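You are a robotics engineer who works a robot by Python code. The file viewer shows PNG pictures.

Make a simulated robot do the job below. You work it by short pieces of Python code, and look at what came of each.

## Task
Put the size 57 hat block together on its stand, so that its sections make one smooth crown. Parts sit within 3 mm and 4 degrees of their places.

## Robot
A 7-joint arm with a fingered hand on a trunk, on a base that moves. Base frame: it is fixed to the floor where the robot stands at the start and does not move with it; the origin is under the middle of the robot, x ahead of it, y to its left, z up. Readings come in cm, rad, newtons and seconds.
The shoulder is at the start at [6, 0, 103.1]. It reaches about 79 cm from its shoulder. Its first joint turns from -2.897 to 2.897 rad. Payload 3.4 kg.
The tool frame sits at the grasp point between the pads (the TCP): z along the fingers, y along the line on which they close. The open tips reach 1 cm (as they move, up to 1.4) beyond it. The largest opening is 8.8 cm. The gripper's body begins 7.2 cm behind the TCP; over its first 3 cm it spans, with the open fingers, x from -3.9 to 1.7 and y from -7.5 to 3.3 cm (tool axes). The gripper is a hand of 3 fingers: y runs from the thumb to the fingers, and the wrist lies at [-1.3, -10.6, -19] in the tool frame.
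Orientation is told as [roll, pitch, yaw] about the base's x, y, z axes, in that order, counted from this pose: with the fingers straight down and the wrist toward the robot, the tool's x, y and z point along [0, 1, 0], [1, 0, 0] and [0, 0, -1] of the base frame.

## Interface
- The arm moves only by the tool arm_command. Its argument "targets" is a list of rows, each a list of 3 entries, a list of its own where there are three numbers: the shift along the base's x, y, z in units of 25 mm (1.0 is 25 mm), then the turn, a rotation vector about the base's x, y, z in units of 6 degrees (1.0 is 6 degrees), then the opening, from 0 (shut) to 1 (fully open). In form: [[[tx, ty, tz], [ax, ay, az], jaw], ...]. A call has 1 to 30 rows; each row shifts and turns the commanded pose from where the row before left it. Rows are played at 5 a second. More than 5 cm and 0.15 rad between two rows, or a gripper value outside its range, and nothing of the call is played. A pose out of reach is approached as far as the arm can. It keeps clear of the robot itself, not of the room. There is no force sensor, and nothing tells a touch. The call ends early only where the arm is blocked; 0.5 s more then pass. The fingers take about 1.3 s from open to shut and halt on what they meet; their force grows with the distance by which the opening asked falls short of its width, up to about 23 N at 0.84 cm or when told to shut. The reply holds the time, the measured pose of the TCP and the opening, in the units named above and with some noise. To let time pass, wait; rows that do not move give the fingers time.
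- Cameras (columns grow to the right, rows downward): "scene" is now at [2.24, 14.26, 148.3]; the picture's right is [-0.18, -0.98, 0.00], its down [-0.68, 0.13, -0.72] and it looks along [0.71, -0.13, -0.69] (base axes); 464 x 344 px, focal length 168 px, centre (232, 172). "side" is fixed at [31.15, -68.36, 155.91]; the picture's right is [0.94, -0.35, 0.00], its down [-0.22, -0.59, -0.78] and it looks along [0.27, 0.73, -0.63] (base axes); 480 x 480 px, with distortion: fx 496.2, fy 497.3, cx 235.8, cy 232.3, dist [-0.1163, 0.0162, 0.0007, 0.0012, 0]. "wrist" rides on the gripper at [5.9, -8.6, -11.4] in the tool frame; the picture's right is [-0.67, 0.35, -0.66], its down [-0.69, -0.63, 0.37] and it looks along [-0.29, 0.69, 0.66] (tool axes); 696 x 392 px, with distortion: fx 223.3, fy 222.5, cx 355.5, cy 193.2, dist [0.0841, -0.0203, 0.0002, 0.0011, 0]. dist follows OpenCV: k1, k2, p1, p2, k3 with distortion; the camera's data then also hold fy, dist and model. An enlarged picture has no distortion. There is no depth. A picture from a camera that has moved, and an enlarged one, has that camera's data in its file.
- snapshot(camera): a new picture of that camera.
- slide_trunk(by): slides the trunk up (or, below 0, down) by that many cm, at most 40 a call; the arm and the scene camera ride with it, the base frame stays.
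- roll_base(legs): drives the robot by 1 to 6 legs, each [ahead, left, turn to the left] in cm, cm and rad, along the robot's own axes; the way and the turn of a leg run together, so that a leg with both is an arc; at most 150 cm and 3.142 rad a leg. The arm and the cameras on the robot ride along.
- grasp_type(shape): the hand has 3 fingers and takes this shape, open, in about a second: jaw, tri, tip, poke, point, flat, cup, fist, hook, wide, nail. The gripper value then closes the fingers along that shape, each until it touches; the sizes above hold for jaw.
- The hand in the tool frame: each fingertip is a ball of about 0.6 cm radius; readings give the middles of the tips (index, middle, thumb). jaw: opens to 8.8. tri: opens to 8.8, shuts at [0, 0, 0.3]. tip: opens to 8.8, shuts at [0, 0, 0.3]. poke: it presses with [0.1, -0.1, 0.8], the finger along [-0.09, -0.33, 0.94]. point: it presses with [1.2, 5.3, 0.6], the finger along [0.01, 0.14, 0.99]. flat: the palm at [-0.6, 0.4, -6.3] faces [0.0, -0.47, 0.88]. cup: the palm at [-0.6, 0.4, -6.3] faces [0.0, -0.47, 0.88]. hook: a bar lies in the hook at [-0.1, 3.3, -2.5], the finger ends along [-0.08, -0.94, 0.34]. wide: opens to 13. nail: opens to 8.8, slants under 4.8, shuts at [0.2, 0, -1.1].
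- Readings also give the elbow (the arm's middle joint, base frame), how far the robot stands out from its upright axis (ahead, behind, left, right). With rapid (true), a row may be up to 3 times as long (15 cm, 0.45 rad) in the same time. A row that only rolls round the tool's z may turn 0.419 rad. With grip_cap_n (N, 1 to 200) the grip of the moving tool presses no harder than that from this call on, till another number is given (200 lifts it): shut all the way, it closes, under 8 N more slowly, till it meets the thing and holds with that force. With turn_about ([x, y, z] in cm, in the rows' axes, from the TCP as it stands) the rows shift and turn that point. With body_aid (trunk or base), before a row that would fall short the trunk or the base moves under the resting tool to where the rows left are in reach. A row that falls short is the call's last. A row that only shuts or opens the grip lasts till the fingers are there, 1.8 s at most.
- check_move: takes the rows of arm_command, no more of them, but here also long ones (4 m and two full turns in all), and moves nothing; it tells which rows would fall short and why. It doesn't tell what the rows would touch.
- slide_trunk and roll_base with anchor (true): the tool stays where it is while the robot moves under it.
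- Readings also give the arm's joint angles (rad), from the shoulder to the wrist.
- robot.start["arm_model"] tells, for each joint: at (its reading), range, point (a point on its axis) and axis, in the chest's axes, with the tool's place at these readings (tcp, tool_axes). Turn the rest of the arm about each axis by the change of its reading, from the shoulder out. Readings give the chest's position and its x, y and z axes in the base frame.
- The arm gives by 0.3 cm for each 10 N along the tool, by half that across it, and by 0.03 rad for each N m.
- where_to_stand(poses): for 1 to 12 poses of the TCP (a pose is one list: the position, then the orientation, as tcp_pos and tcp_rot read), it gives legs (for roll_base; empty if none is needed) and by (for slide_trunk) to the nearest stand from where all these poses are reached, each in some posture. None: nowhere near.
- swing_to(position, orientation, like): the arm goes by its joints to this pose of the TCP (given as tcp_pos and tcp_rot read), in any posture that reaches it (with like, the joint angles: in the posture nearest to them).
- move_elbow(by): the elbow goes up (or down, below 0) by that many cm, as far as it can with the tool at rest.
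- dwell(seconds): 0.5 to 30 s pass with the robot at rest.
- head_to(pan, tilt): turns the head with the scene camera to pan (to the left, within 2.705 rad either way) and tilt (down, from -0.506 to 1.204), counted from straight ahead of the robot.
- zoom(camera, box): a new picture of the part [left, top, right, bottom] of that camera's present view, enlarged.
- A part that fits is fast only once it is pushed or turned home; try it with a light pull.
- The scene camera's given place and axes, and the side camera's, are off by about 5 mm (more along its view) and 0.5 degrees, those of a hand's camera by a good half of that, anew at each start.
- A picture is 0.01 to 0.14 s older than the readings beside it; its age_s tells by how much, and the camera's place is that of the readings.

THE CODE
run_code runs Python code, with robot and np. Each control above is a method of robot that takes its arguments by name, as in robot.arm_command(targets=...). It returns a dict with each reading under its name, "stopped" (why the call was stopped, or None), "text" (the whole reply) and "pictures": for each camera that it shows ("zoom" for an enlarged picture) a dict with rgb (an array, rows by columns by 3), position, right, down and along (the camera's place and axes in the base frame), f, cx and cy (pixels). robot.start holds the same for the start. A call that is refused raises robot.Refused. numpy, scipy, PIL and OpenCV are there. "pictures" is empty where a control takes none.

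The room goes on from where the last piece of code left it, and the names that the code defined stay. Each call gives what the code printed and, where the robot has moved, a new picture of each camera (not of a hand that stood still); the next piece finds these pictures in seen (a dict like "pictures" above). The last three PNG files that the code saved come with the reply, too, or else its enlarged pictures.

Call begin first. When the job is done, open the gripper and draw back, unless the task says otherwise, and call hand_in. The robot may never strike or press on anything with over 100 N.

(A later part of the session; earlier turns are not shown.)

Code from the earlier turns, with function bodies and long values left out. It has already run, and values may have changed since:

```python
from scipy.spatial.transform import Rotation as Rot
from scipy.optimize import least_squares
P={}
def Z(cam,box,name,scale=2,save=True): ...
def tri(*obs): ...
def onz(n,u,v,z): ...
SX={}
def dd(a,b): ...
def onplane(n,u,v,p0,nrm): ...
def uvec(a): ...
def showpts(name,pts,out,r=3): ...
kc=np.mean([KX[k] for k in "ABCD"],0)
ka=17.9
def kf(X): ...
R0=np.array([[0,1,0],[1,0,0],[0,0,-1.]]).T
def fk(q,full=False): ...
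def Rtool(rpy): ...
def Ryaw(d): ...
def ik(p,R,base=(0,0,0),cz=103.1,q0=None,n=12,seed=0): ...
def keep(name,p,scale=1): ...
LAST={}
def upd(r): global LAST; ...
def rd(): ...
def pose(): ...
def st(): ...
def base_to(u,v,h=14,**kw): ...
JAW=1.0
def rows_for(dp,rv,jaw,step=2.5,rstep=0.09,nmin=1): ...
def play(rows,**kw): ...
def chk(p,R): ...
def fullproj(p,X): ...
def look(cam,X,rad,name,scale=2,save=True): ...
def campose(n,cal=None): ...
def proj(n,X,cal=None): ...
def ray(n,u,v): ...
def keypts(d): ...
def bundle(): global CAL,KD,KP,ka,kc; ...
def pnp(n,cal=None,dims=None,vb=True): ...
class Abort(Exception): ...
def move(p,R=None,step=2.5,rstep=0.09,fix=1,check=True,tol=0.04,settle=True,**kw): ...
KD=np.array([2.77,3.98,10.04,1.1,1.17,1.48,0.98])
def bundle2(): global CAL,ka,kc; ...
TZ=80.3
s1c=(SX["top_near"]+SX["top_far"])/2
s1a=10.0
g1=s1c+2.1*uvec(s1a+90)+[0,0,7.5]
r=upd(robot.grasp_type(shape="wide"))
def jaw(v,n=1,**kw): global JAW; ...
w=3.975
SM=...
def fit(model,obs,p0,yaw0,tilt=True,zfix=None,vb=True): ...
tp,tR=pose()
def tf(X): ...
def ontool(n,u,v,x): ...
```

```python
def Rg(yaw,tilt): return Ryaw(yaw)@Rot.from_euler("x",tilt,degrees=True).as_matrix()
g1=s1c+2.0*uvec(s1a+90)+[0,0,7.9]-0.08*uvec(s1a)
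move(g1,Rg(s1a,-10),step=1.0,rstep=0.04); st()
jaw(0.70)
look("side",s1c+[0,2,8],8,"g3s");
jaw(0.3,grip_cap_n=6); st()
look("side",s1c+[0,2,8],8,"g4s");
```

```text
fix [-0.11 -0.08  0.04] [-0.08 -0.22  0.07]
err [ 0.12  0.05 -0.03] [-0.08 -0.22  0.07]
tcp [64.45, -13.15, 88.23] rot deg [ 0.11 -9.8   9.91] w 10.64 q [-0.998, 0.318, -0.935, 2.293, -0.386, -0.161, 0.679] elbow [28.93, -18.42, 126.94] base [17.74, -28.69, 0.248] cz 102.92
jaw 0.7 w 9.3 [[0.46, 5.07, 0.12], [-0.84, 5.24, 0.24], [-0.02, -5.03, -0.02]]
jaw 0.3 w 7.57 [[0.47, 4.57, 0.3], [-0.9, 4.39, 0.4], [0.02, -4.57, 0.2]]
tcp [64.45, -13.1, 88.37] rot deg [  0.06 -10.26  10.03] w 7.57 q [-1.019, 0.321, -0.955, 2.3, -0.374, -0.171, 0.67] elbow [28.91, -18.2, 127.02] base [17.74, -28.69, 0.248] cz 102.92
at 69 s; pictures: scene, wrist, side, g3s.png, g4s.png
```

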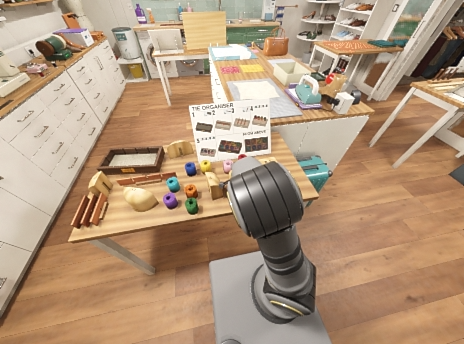

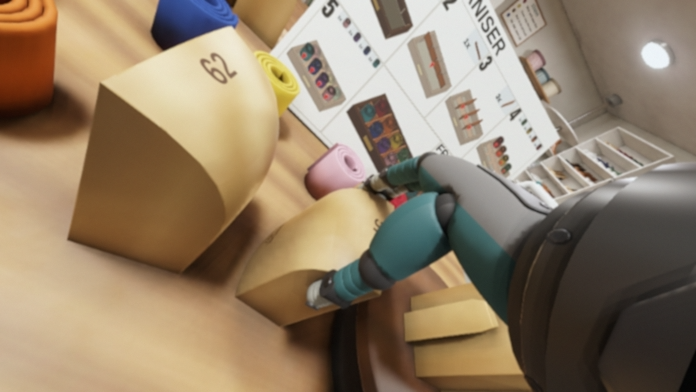

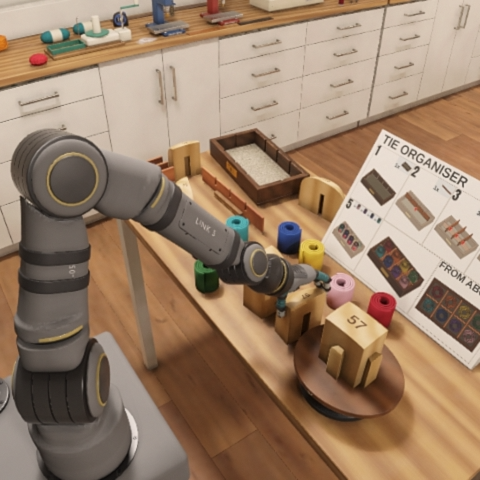

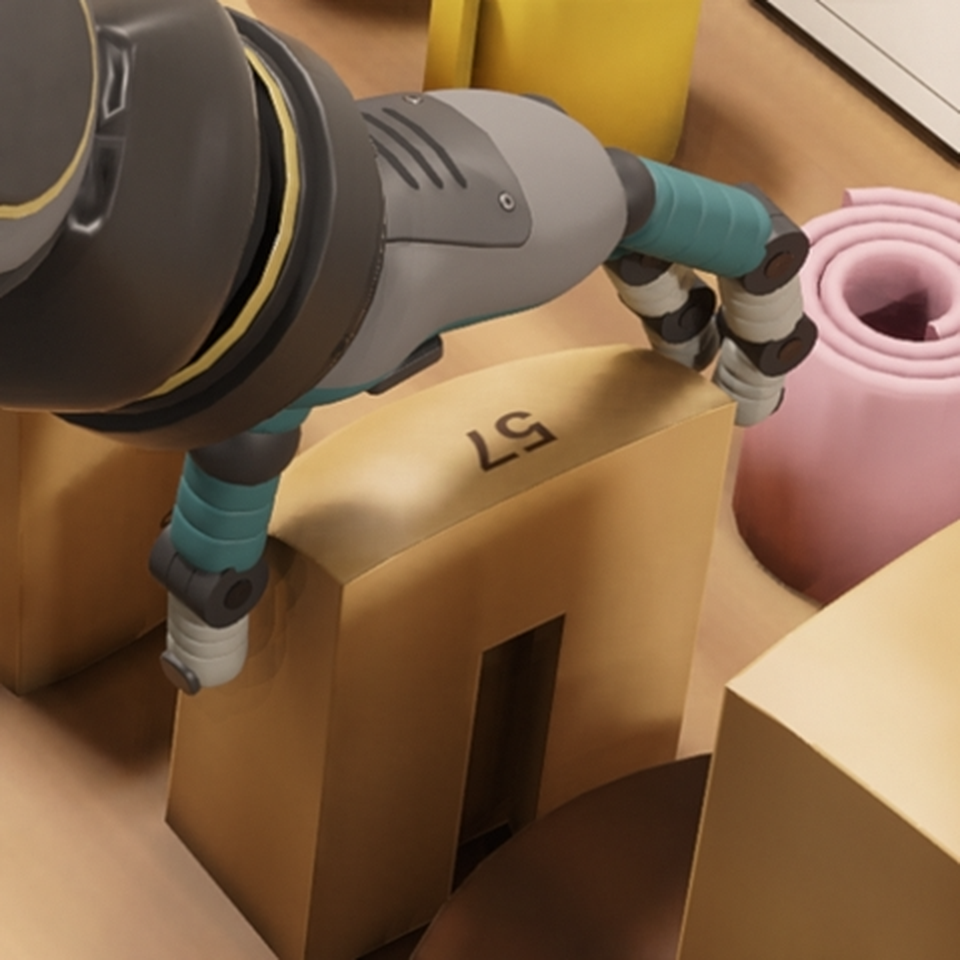

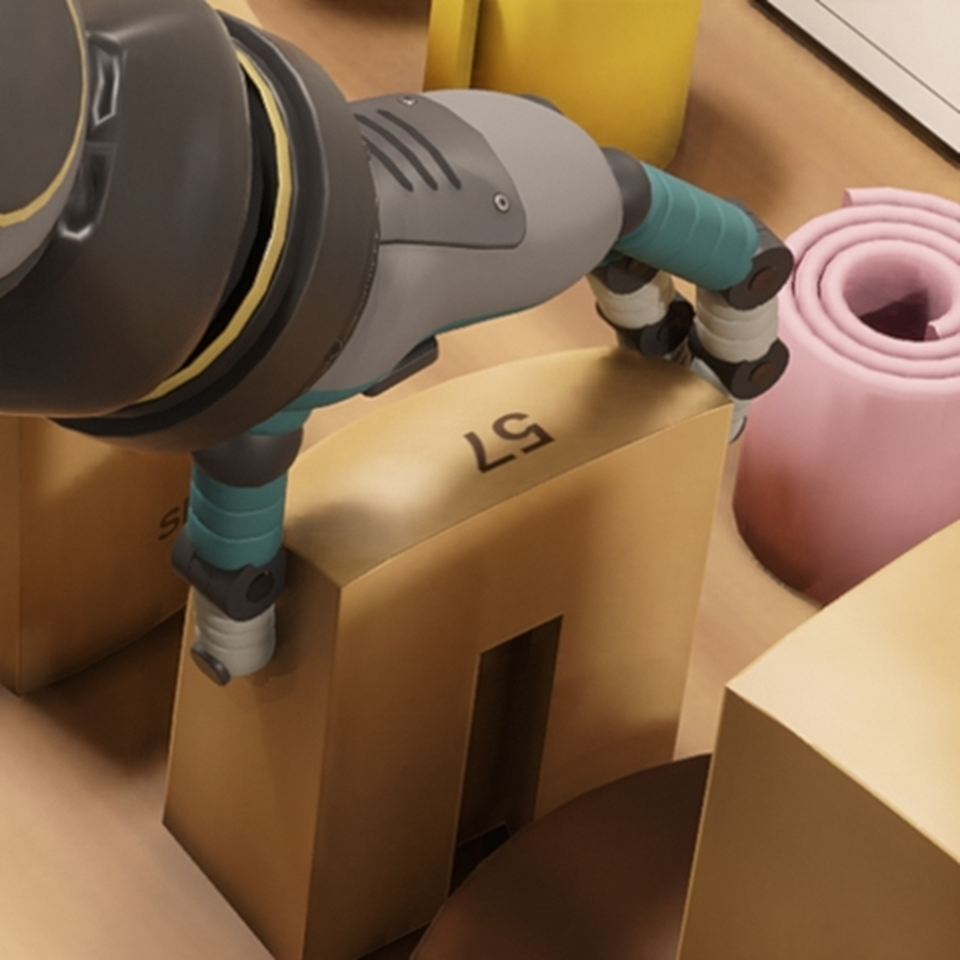

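```python
jaw(0.0,grip_cap_n=20); st()
p,R=pose()
move(p+[0,0,2.0],R,step=0.5,fix=0); st(); print(LAST["fingertips"])
move(p+[0,0,19],R,step=1.5,fix=0); st(); print(LAST["fingertips"])
c=s1c+[0,1,24]
look("side",c,8,"h1s");look("wrist",c,7,"h1w");look("scene",c,8,"h1c");
```

```text
jaw 0.0 w 7.56 [[0.41, 4.45, 0.23], [-0.89, 4.52, 0.27], [-0.06, -4.39, 0.21]]
tcp [64.43, -13.12, 88.37] rot deg [  0.06 -10.14  10.03] w 7.56 q [-1.012, 0.319, -0.949, 2.299, -0.379, -0.169, 0.672] elbow [28.82, -18.39, 127.18] base [17.74, -28.69, 0.248] cz 102.97
err [ 0.01 -0.02  0.25] [0. 0. 0.]
tcp [64.42, -13.1, 90.12] rot deg [  0.06 -10.14  10.03] w 7.56 q [-1.094, 0.25, -1.03, 2.293, -0.37, -0.099, 0.627] elbow [27.96, -19.7, 127.86] base [17.74, -28.69, 0.248] cz 102.96
[[0.53, 4.44, 0.23], [-0.89, 4.52, 0.27], [-0.06, -4.39, 0.21]]
err [ 0.11 -0.01 -0.16] [0. 0. 0.]
tcp [64.32, -13.11, 107.53] rot deg [  0.06 -10.14  10.03] w 7.49 q [-2.258, 0.286, -2.288, 2.007, 0.265, 0.51, -0.058] elbow [20.45, -22.25, 128.64] base [17.74, -28.69, 0.248] cz 102.96
[[0.47, 4.38, 0.37], [-0.9, 4.41, 0.34], [-0.15, -4.45, 0.18]]
at 75 s; pictures: scene, wrist, side, h1s.png, h1w.png, h1c.png
```

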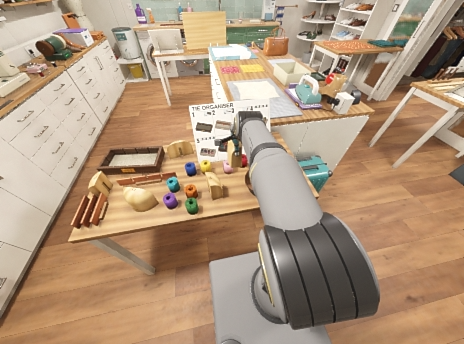

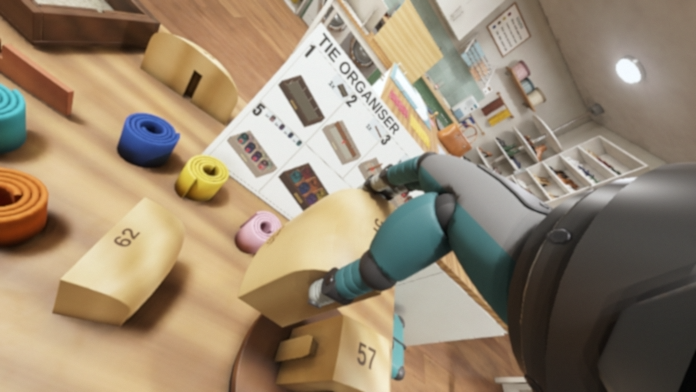

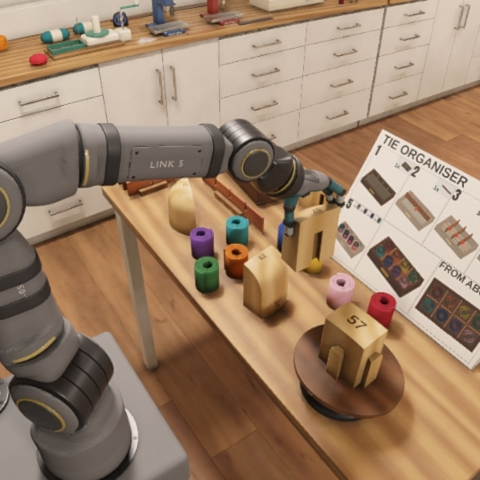

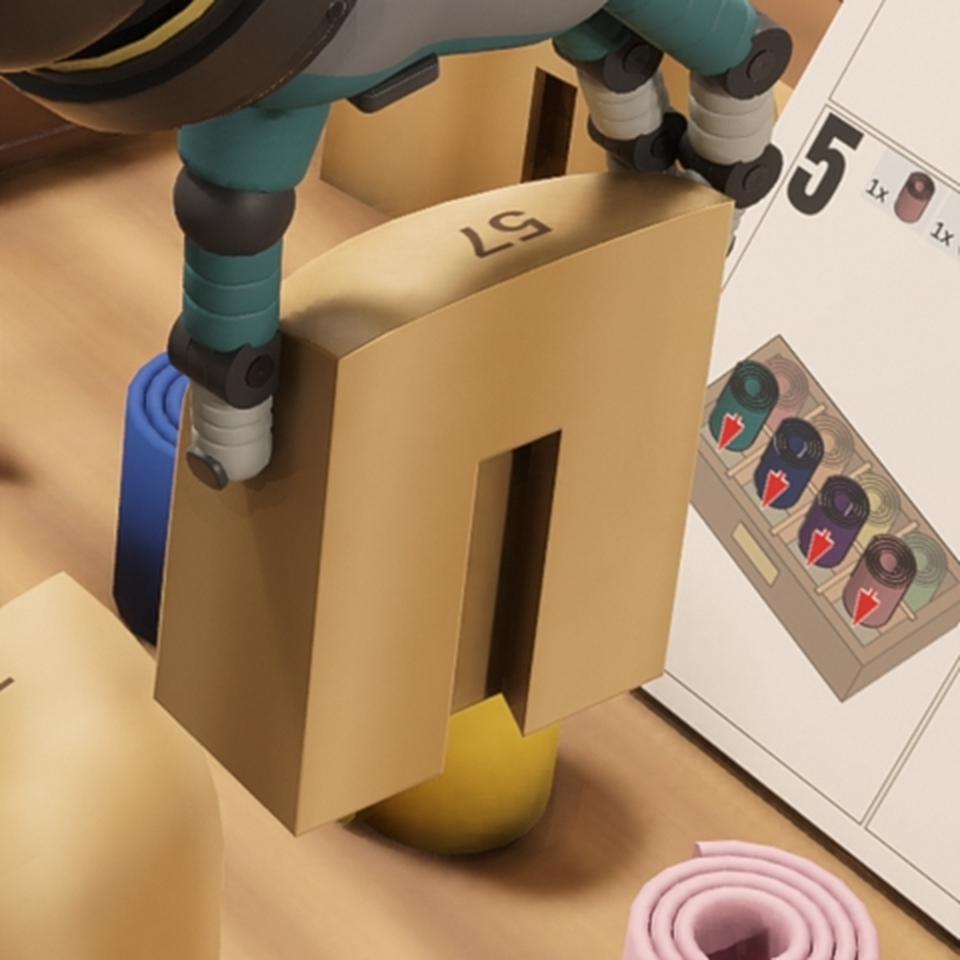

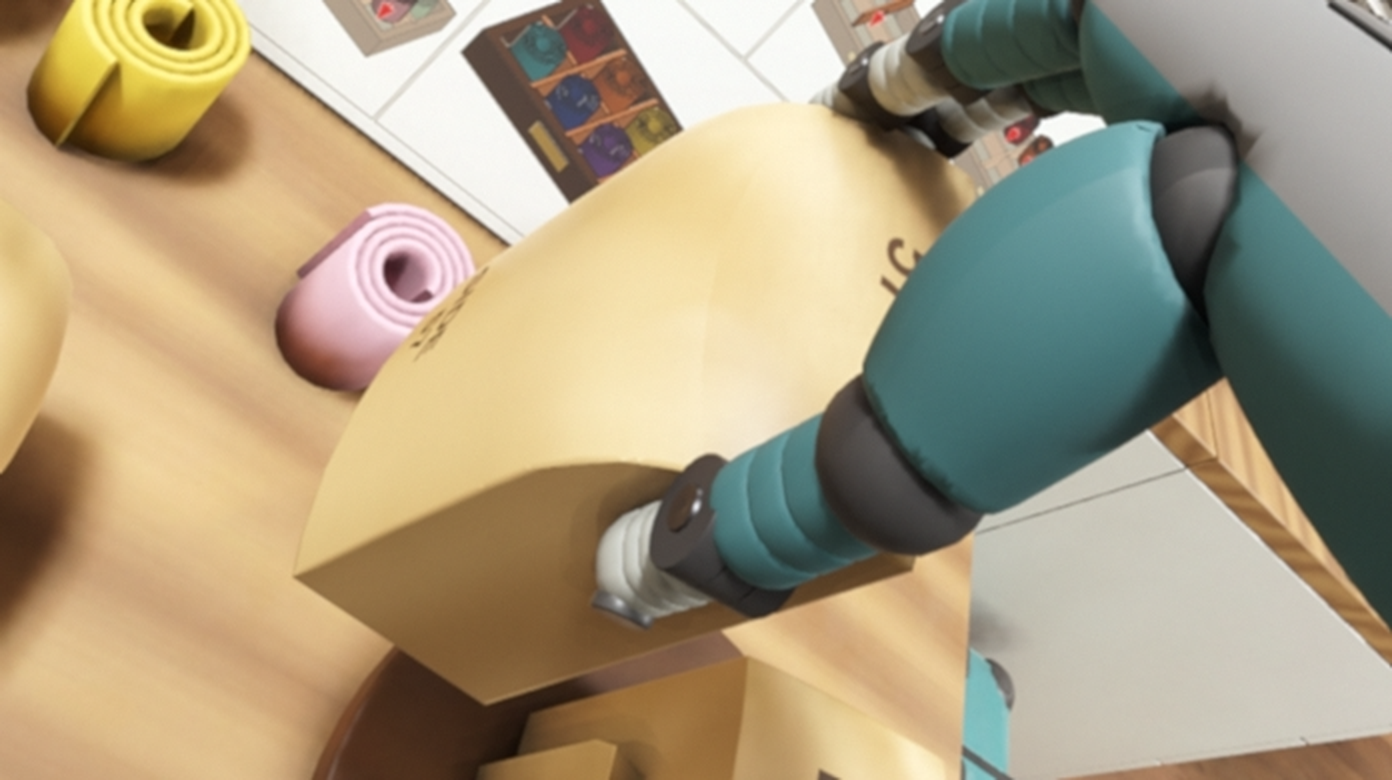

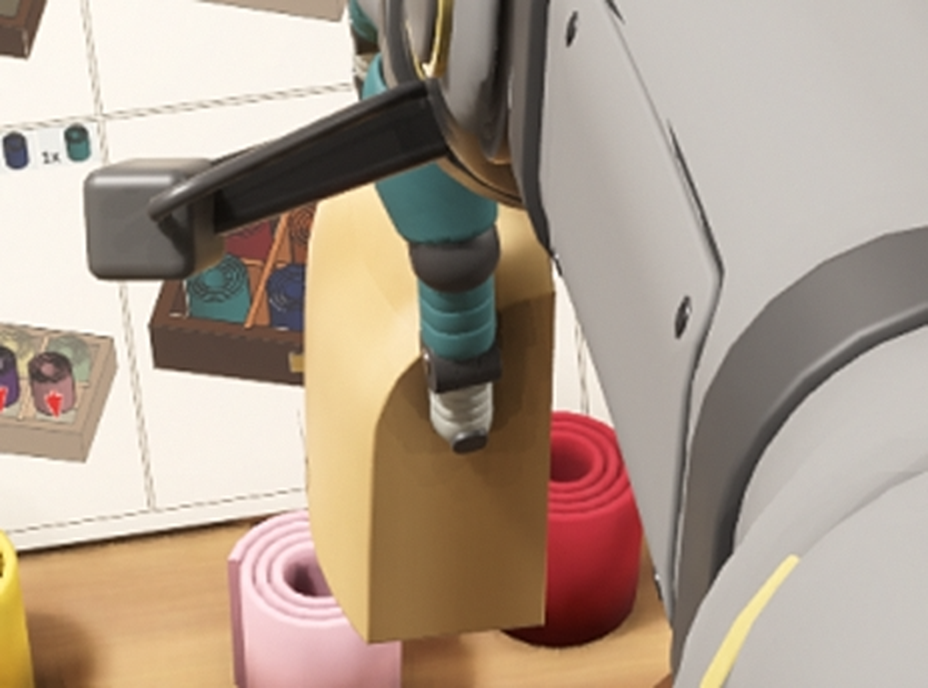

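```python
o={"h1s":{"T+":(338,360),"T-":(733,203),"I+":(296,835),"I-":(662,675),"O+":(154,697),"G+":(442,772),"G-":(523,736),"Gt+":(479,461),"Gt-":(561,429)},
"h1w":{"T+":(913,570),"I+":(485,704),"O+":(293,575)},
"h1c":{"T+":(555,292),"I+":(545,625),"O+":(368,642)}}
p0=s1c+[0,0,19]
fit(SM,{"h1s":o["h1s"]},p0,100)
fit(SM,{k:o[k] for k in ["h1s","h1w"]},p0,100)
pp,pR=fit(SM,o,p0,100)
tp,tR=pose()
HP,HR=tR.T@(pp-tp),tR.T@pR
print(HP)
def slot(side):
    a={"far":0,"back":90,"near":180,"front":-90}[side]+ka
    d=KD[0] if side in("far","near") else KD[1]
    return kc+d*uvec(a),Rot.from_euler("z",a,degrees=True).as_matrix()
def tool_for(side,off,HP_=None,HR_=None):
    sp,sR=slot(side); pp=sp+sR@np.array(off,float); R=sR@HR.T
    return pp-R@HP,R
p,R=tool_for("far",[2,0,13]); print(p,np.degrees(Rot.from_matrix(R@R0.T).as_euler("xyz")))
chk(p,R)
x,y,h=LAST["robot x, y, heading"]
for off in [[2,0,13],[0,0,0]]:
    p,R=tool_for("far",off)
    for a,b,c in ik(p,R,(x,y,h),n=6): print(round(a,2),b,c)
```

```text
fit ['h1s'] [ 65.01 -15.27  99.45] yaw,tiltX,tiltY [100.87  -0.04   1.23] rms 0.018
fit ['h1s', 'h1w'] [ 65.03 -15.21  99.4 ] yaw,tiltX,tiltY [100.77   0.     1.02] rms 0.028
fit ['h1s', 'h1w', 'h1c'] [ 65.02 -15.22  99.41] yaw,tiltX,tiltY [100.7    0.01   1.1 ] rms 0.031
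[-2.21 -1.11  8.05]
[ 72.91 -24.71 107.56] [  1.18 -10.13 -72.65]
every row is in reach
fingertips at the last pose, as now bent (base frame): [[74.8, -28.7, 108.0], [73.5, -29.2, 108.0], [71.7, -20.6, 106.6]]
0.69 [-0.76  0.73 -1.15  1.22 -0.14  1.32  1.36] [21.56 10.29 18.56]
0.69 [-0.73  0.69 -1.09  1.22 -0.2   1.32  1.39] [21.41  9.71 19.  ]
0.68 [-0.72  0.68 -1.05  1.22 -0.23  1.33  1.4 ] [21.32  9.35 19.24]
0.42 [ 0.2   0.5   0.42  1.22  2.13 -1.59 -1.38] [21.3  -1.64 21.36]
0.17 [-2.56 -0.72 -2.    1.22 -1.44  1.83  1.86] [23.08 -7.49 18.6 ]
0.97 [-0.71  0.67 -0.84  1.6  -0.4   1.03  1.73] [21.32  9.68 19.08]
0.97 [-0.89  0.87 -1.17  1.6  -0.05  0.99  1.5 ] [21.54 14.1  15.87]
0.97 [-0.89  0.87 -1.17  1.6  -0.05  0.99  1.5 ] [21.54 14.1  15.88]
0.94 [-0.58  0.6  -0.65  1.6  -0.55  1.07  1.82] [21.34  7.53 20.02]
0.62 [ 0.33  0.57  0.55  1.6   2.   -1.39 -1.02] [22.26 -3.75 20.37]
at 75 s; pictures: scene, wrist, side
```

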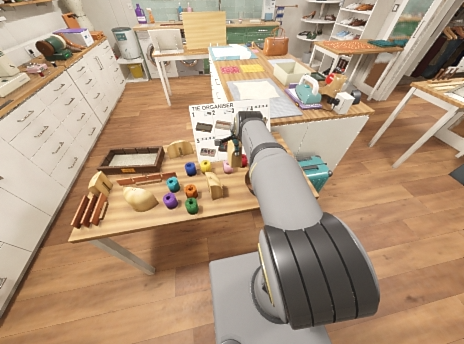

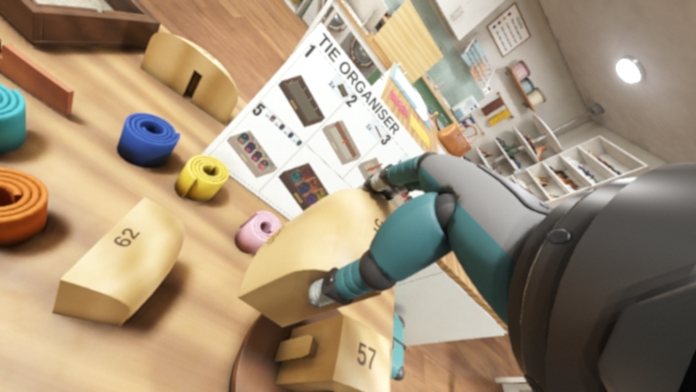

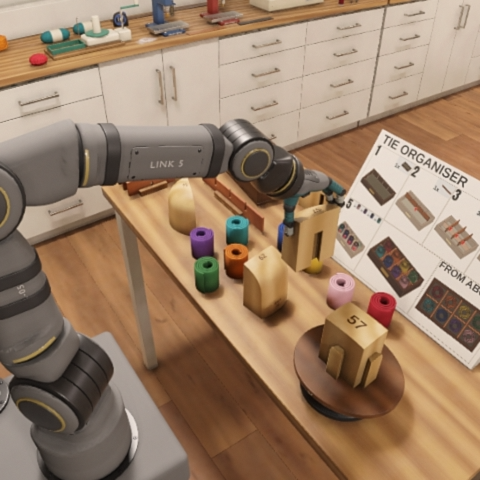

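```python
p,R=tool_for("far",[2,0,13]); move(p,R,step=1.5,rstep=0.06,fix=0); st()
p,R=tool_for("far",[1.0,0,8.0]); move(p,R,step=1.0); st(); print(LAST["fingertips"])
c=kc+3*uvec(ka)+[0,0,10]
look("side",c,9.5,"i1s");look("wrist",c+[0,0,-1],8,"i1w");
```

```text
err [-0.14 -0.08  0.04] [ 0.07 -0.19 -0.19]
tcp [73.05, -24.63, 107.52] rot deg [  0.97 -10.14 -72.42] w 7.5 q [-0.794, 0.955, -1.475, 1.168, 0.23, 1.346, 1.152] elbow [37.03, -10.66, 117.66] base [17.74, -28.69, 0.248] cz 102.93
  fix [-0.09 -0.02  0.1 ] [0.11 0.24 0.2 ]
err [-0.06  0.19 -0.17] [0.15 0.13 0.22]
tcp [72.02, -25.21, 102.73] rot deg [  1.26 -10.31 -72.88] w 7.5 q [-0.894, 0.988, -1.468, 1.381, 0.236, 1.199, 1.204] elbow [35.47, -8.85, 116.9] base [17.74, -28.69, 0.248] cz 102.93
[[0.44, 4.31, 0.28], [-0.9, 4.41, 0.34], [0.09, -4.31, 0.21]]
at 85 s; pictures: scene, wrist, side, i1s.png, i1w.png
```

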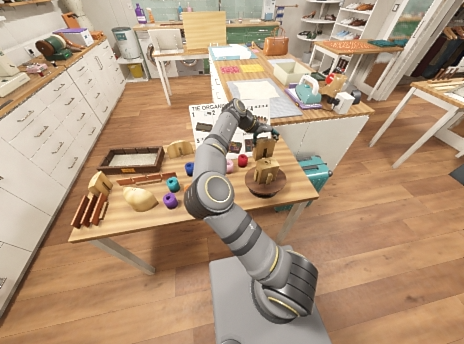

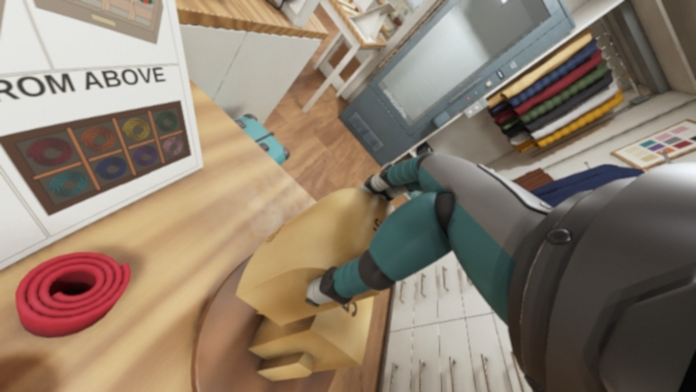

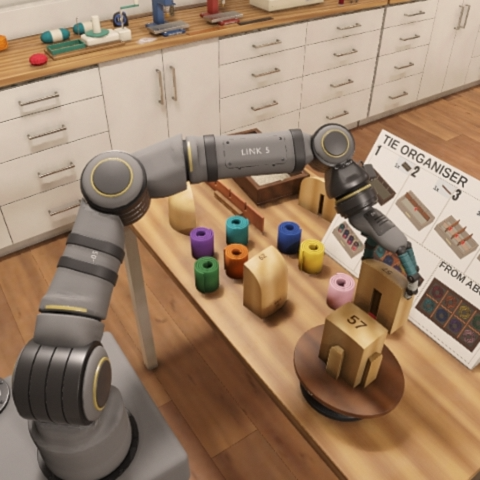

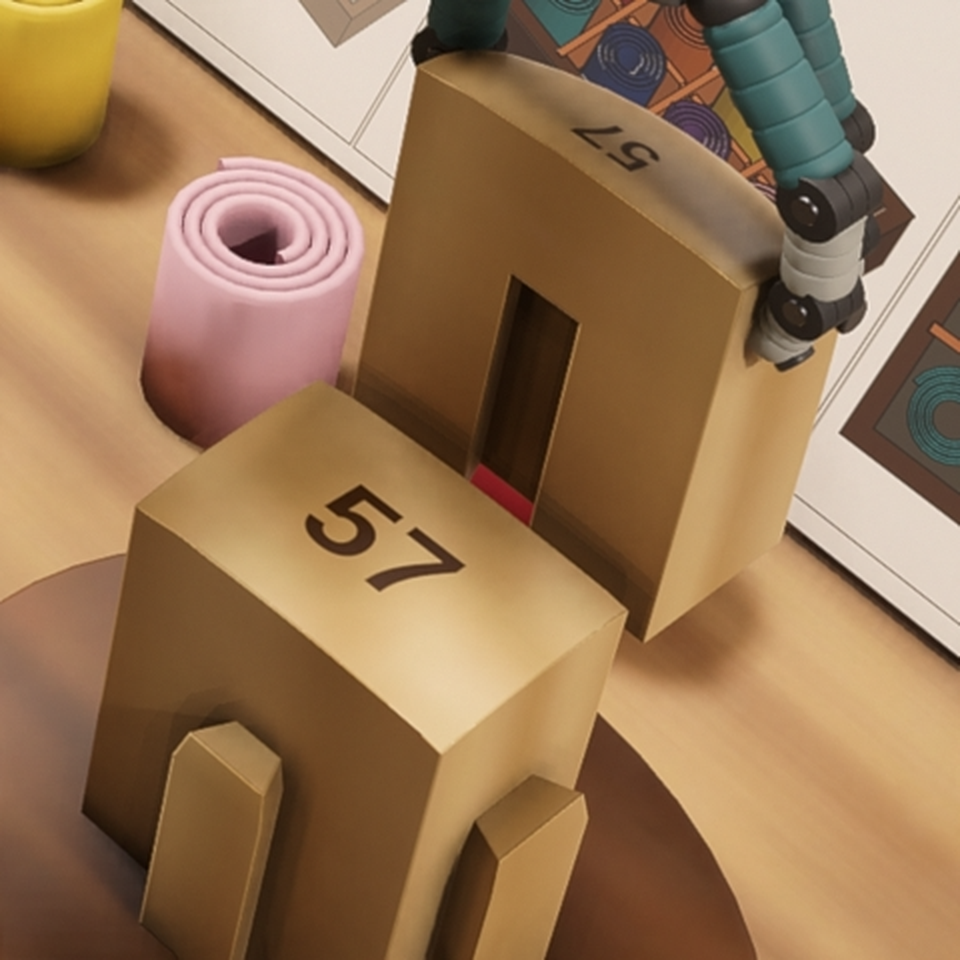

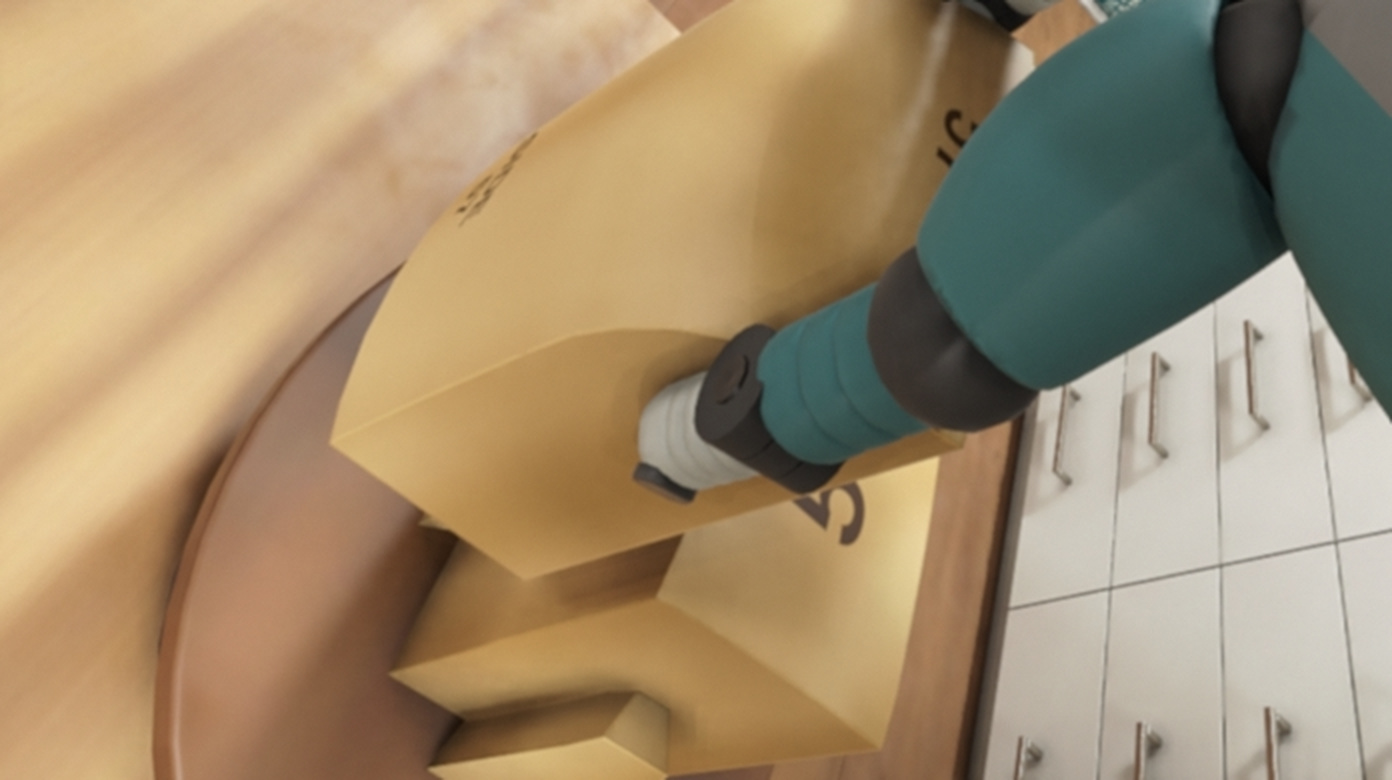

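```python
def keyworld():
    kp=keypts(KD); Rk=Rot.from_euler("z",ka,degrees=True); return {k:Rk.apply(np.array(v,float))+kc for k,v in kp.items()}
def relfit(side,model,pobs,kobs,off0,extra=None):
    sp,sR=slot(side); KW=keyworld(); KW.update(extra or {}); names=list(pobs)
    def f(x,vb=False):
        R=sR@Rot.from_rotvec(x[3:6]).as_matrix(); p=sp+sR@x[:3]; res=[]
        for i,n in enumerate(names):
            nu=x[6+6*i:12+6*i]; o=pobs[n]; ko=kobs.get(n,{})
            X=np.array([R@np.array(model[k],float)+p for k in o]+[KW[k] for k in ko]); uv=np.array(list(o.values())+list(ko.values()))
            X=Rot.from_rotvec(nu[3:]).apply(X-kc)+kc+nu[:3]; dist=np.linalg.norm(X-P[n]["position"],axis=1)[:,None]
            e=(proj(n,X)-uv)*dist/P[n]["f"]/P[n]["scale"]
            if vb: print(" ",n,"rms %.3f"%np.sqrt((e**2).mean()),"shift",nu[:3])
            s=0.1 if P[n]["cam"]=="side" else 1
            res+=[e.ravel()/0.025,nu[:3]/(0.15*s),nu[3:]/(0.004*s)]
        return np.concatenate(res)
    r=least_squares(f,np.r_[off0,0,0,0,np.zeros(6*len(names))]); x=r.x; f(x,True)
    sd=np.sqrt(np.diag(np.linalg.inv(r.jac.T@r.jac)))
    print("rel pos",x[:3],"rot deg",np.degrees(x[3:6]),"sd",sd[:3],np.degrees(sd[3:6]))
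    return x[:6]
def sethold(side,x):
    global HP,HR
    sp,sR=slot(side); pR=sR@Rot.from_rotvec(x[3:6]).as_matrix(); pp=sp+sR@x[:3]; tp,tR=pose()
    HP,HR=tR.T@(pp-tp),tR.T@pR; print("HP",HP)
x=relfit("far",SM,{"i1s":{"T+":(417,66),"T-":(740,288),"I-":(644,643),"O-":(783,538),"Gt+":(513,274),"Gt-":(579,323)},"i1w":{"T+":(962,449),"I+":(525,579),"O+":(329,444)}},
 {"i1s":dict(A=(135,508),B=(440,755),C=(628,611),D=(319,380),A0=(81,812),tA0=(139,921)),"i1w":dict(D=(657,597),A=(879,749),D0=(389,674),bD0=(427,769))},[1,0,8])
sethold("far",x)
```

```text
i1s rms 0.044 shift [-0.01  0.    0.  ]
  i1w rms 0.019 shift [-0.07  0.05 -0.08]
rel pos [1.41 0.05 8.11] rot deg [-0.75 -1.12 -1.11] sd [0.02 0.02 0.02] [0.12 0.14 0.17]
HP [-1.82 -1.39  8.06]
at 85 s; pictures: none, as the robot has not moved
```

```python
p,R=tool_for("far",[0.35,0,7.6]); move(p,R,step=0.4,rstep=0.01,fix=0); st(); print(LAST["fingertips"])
look("side",c,9.5,"i2s");look("scene",c,9.5,"i2c");look("wrist",c+[0,0,-1],8,"i2w");
```

```text
err [ 0.13 -0.19  0.1 ] [-0.24 -0.38 -0.14]
tcp [71.08, -25.42, 102.09] rot deg [ -0.17  -9.22 -71.39] w 7.5 q [-0.918, 0.965, -1.464, 1.433, 0.229, 1.176, 1.169] elbow [34.97, -8.57, 117.52] base [17.74, -28.69, 0.248] cz 102.93
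[[0.44, 4.31, 0.28], [-0.9, 4.41, 0.34], [0.03, -4.38, 0.22]]
at 87 s; pictures: scene, wrist, side, i2s.png, i2c.png, i2w.png
```

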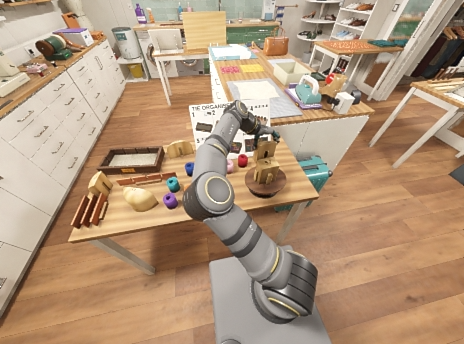

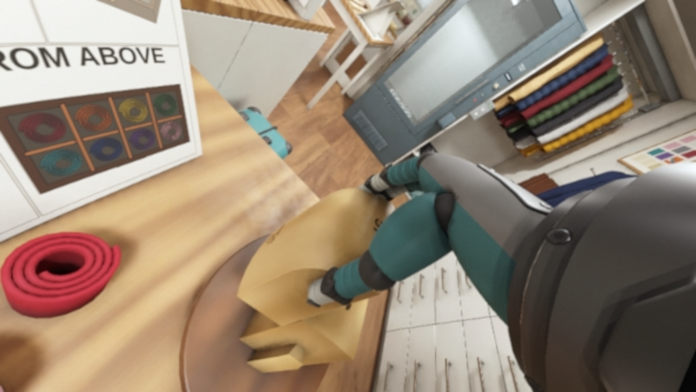

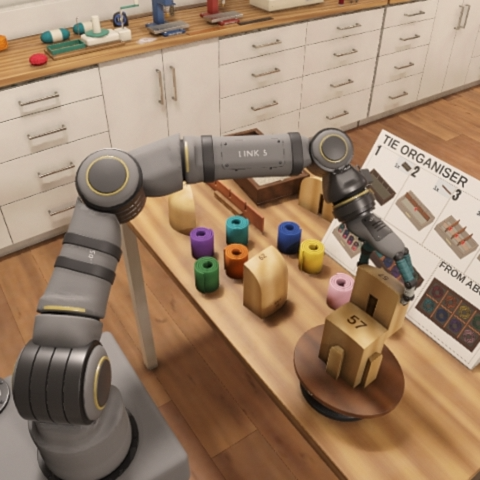

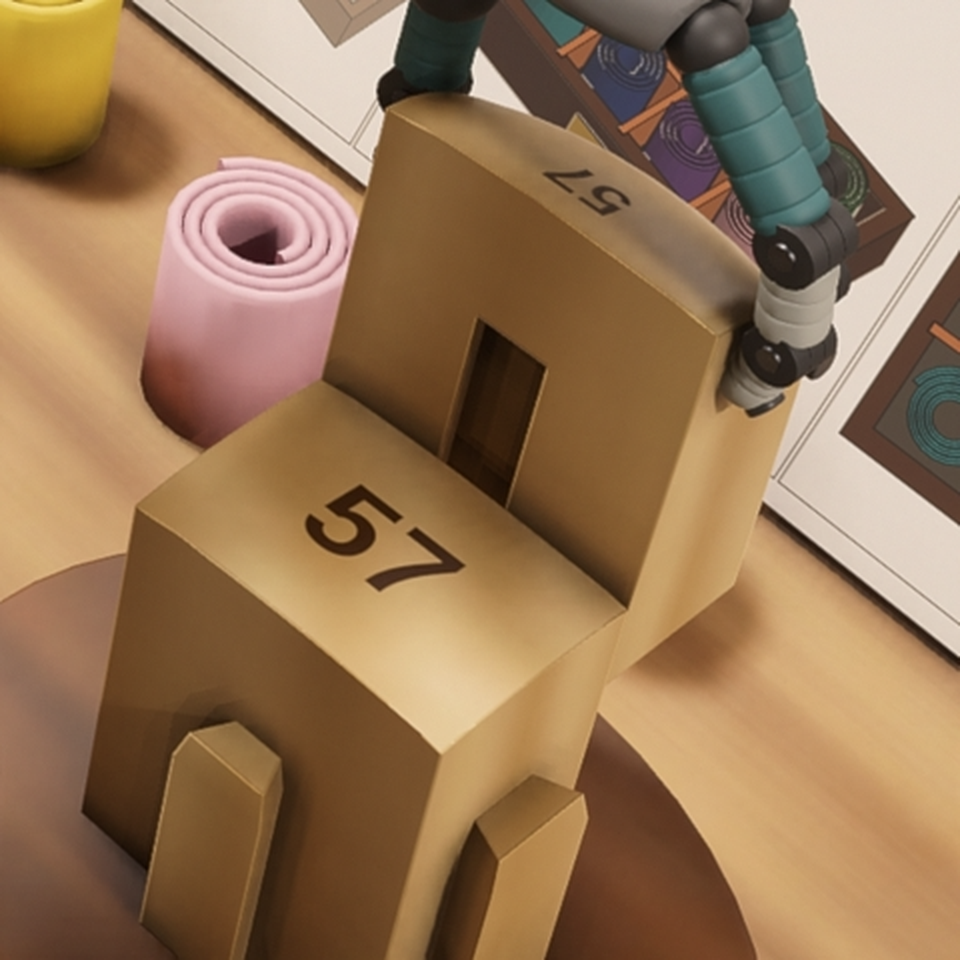

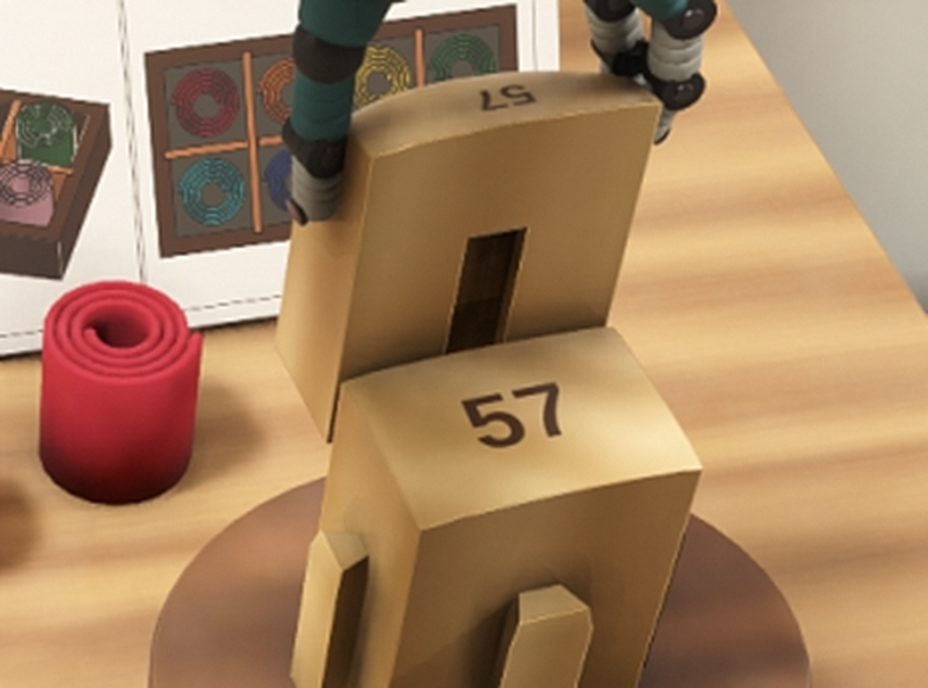

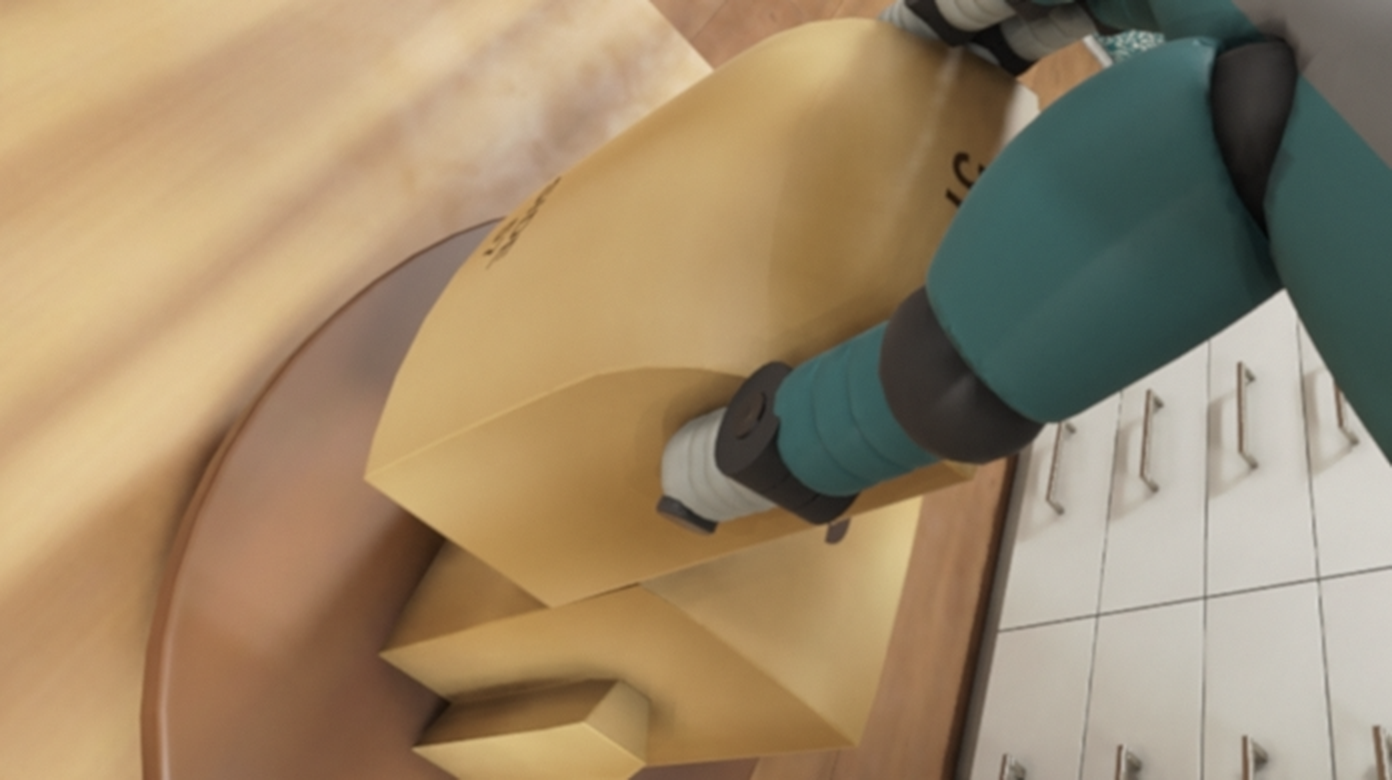

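```python
x=relfit("far",SM,{"i2s":{"T+":(386,108),"T-":(715,335),"O-":(737,580),"Gt+":(479,319),"Gt-":(547,367)},
"i2c":{"T+":(371,157),"T-":(659,101),"I+":(329,444),"O+":(275,342),"Gt+":(468,238),"Gt-":(527,227)},
"i2w":{"T+":(973,477),"I+":(551,608),"O+":(364,478)}},
 {"i2s":dict(A=(135,508),B=(440,755),C=(628,611),D=(319,380),A0=(81,812),tA0=(139,921)),"i2c":dict(A=(420,531),B=(702,469),C=(610,326),D=(341,383)),"i2w":dict(D=(638,585),A=(857,747),D0=(379,655),bD0=(412,748))},[.3,0,7.6])
sethold("far",x)
```

```text
i2s rms 0.042 shift [-0.    0.01  0.  ]
  i2c rms 0.034 shift [ 0.09  0.06 -0.03]
  i2w rms 0.033 shift [ 0.08  0.05 -0.13]
rel pos [0.2  0.05 7.61] rot deg [0.37 0.53 0.89] sd [0.02 0.01 0.02] [0.1  0.12 0.15]
HP [-1.86 -1.16  8.  ]
at 87 s; pictures: none, as the robot has not moved
```

```python
def rel(side):
    sp,sR=slot(side); tp,tR=pose(); pp=tp+tR@HP; pR=tR@HR
    a,b=sR.T@(pp-sp),np.degrees(Rot.from_matrix(sR.T@pR).as_rotvec()); print("est rel",a,b); return a,b
p,R=tool_for("far",[0.14,0,7.0]); move(p,R,step=0.2,rstep=0.005,fix=0); rel("far")
p,R=pose(); move(p+[0,0,-1.8],R,step=0.2,fix=0); rel("far"); print(LAST["fingertips"])
look("side",c,9.5,"i3s");look("wrist",c+[0,0,-2],8,"i3w");
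```

```text
err [ 0.   -0.03  0.03] [-0.18 -0.09 -0.35]
est rel [0.15 0.05 6.97] [0.2  0.02 0.35]
err [-0.01  0.1  -0.19] [0.11 0.04 0.  ]
est rel [ 0.12 -0.07  5.37] [0.09 0.03 0.35]
[[0.38, 4.44, 0.32], [-0.9, 4.41, 0.34], [0.08, -4.38, 0.14]]
at 91 s; pictures: scene, wrist, side, i3s.png, i3w.png
```

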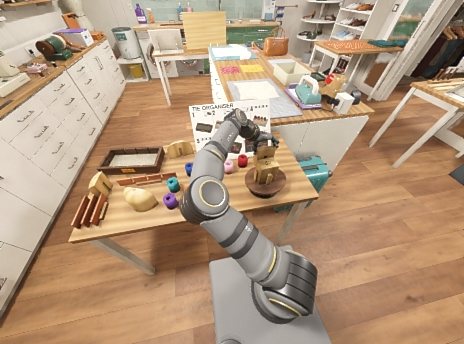

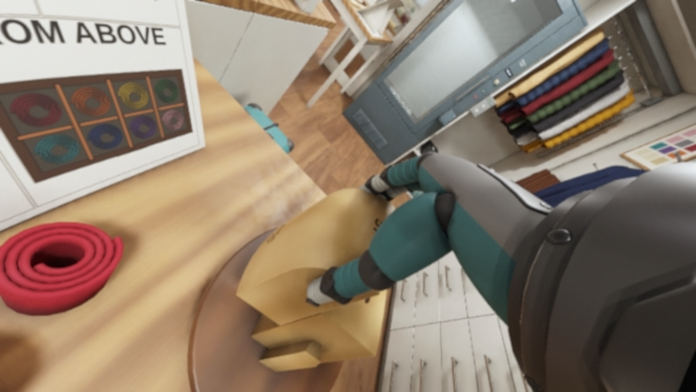

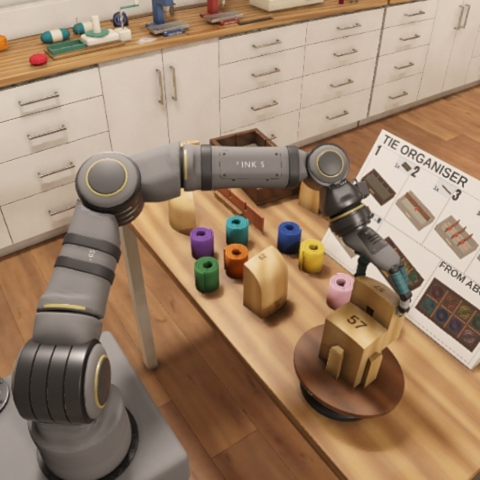

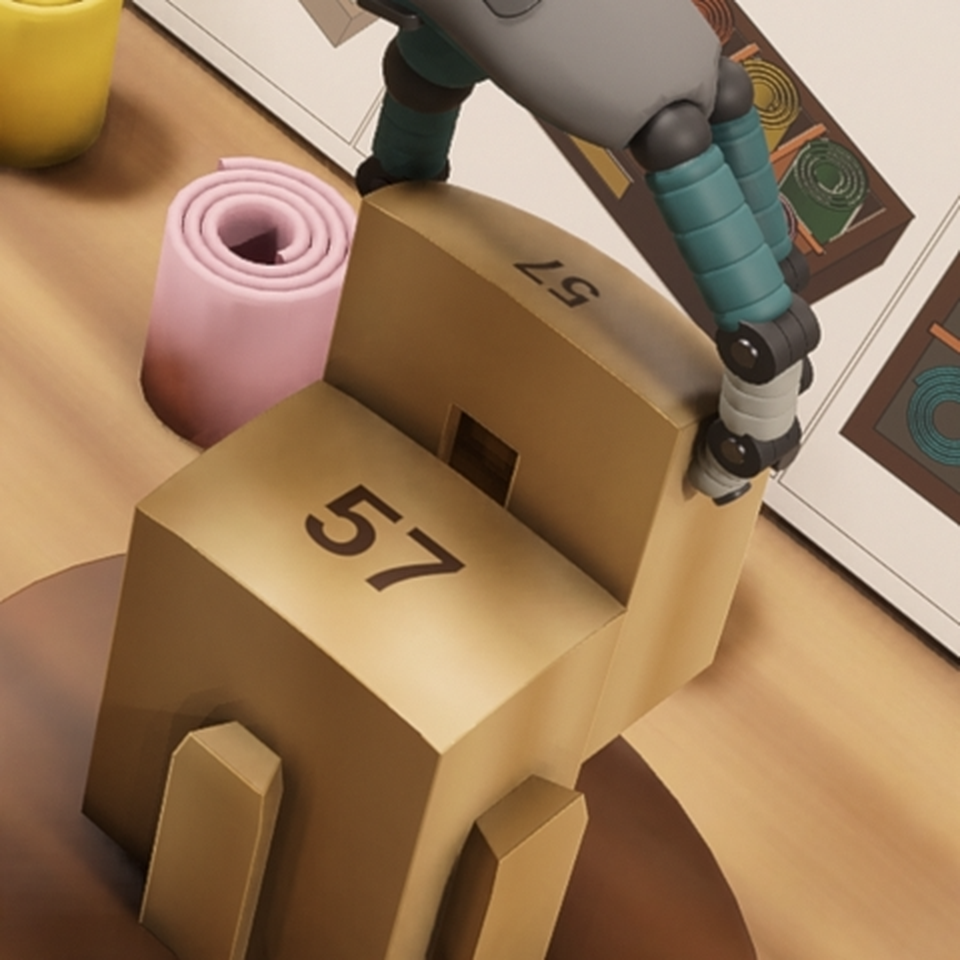

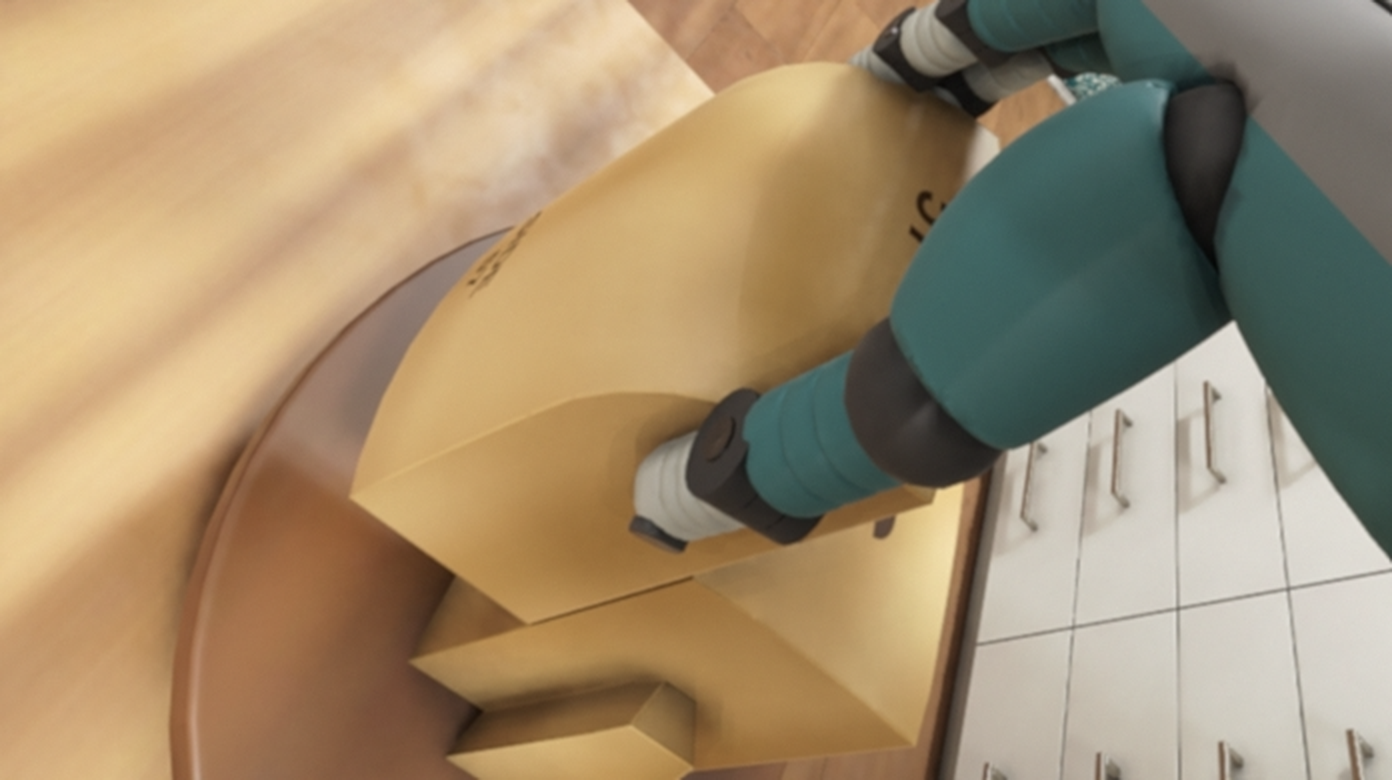

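```python
p,R=tool_for("far",[0.1,0,2.5]); move(p,R,step=0.3,fix=0); a,b=rel("far")
assert a[2]<2.9
p,R=tool_for("far",[0.08,0,0.0]); move(p,R,step=0.25,fix=0); a,b=rel("far"); print(LAST["fingertips"])
c2=kc+3*uvec(ka)+[0,0,6]
look("side",c2,9.5,"i4s");look("wrist",c2,8,"i4w");
```

```text
err [-0.22 -0.01 -0.03] [ 0.2   0.04 -0.06]
est rel [ 0.31 -0.09  2.54] [-0.2   0.03  0.06]
err [0.07 0.03 0.05] [ 0.06  0.11 -0.08]
est rel [ 0.01 -0.02 -0.05] [-0.09 -0.09  0.08]
[[0.58, 4.54, 0.28], [-0.73, 4.45, 0.29], [0.08, -4.43, 0.18]]
at 97 s; pictures: scene, wrist, side, i4s.png, i4w.png
```

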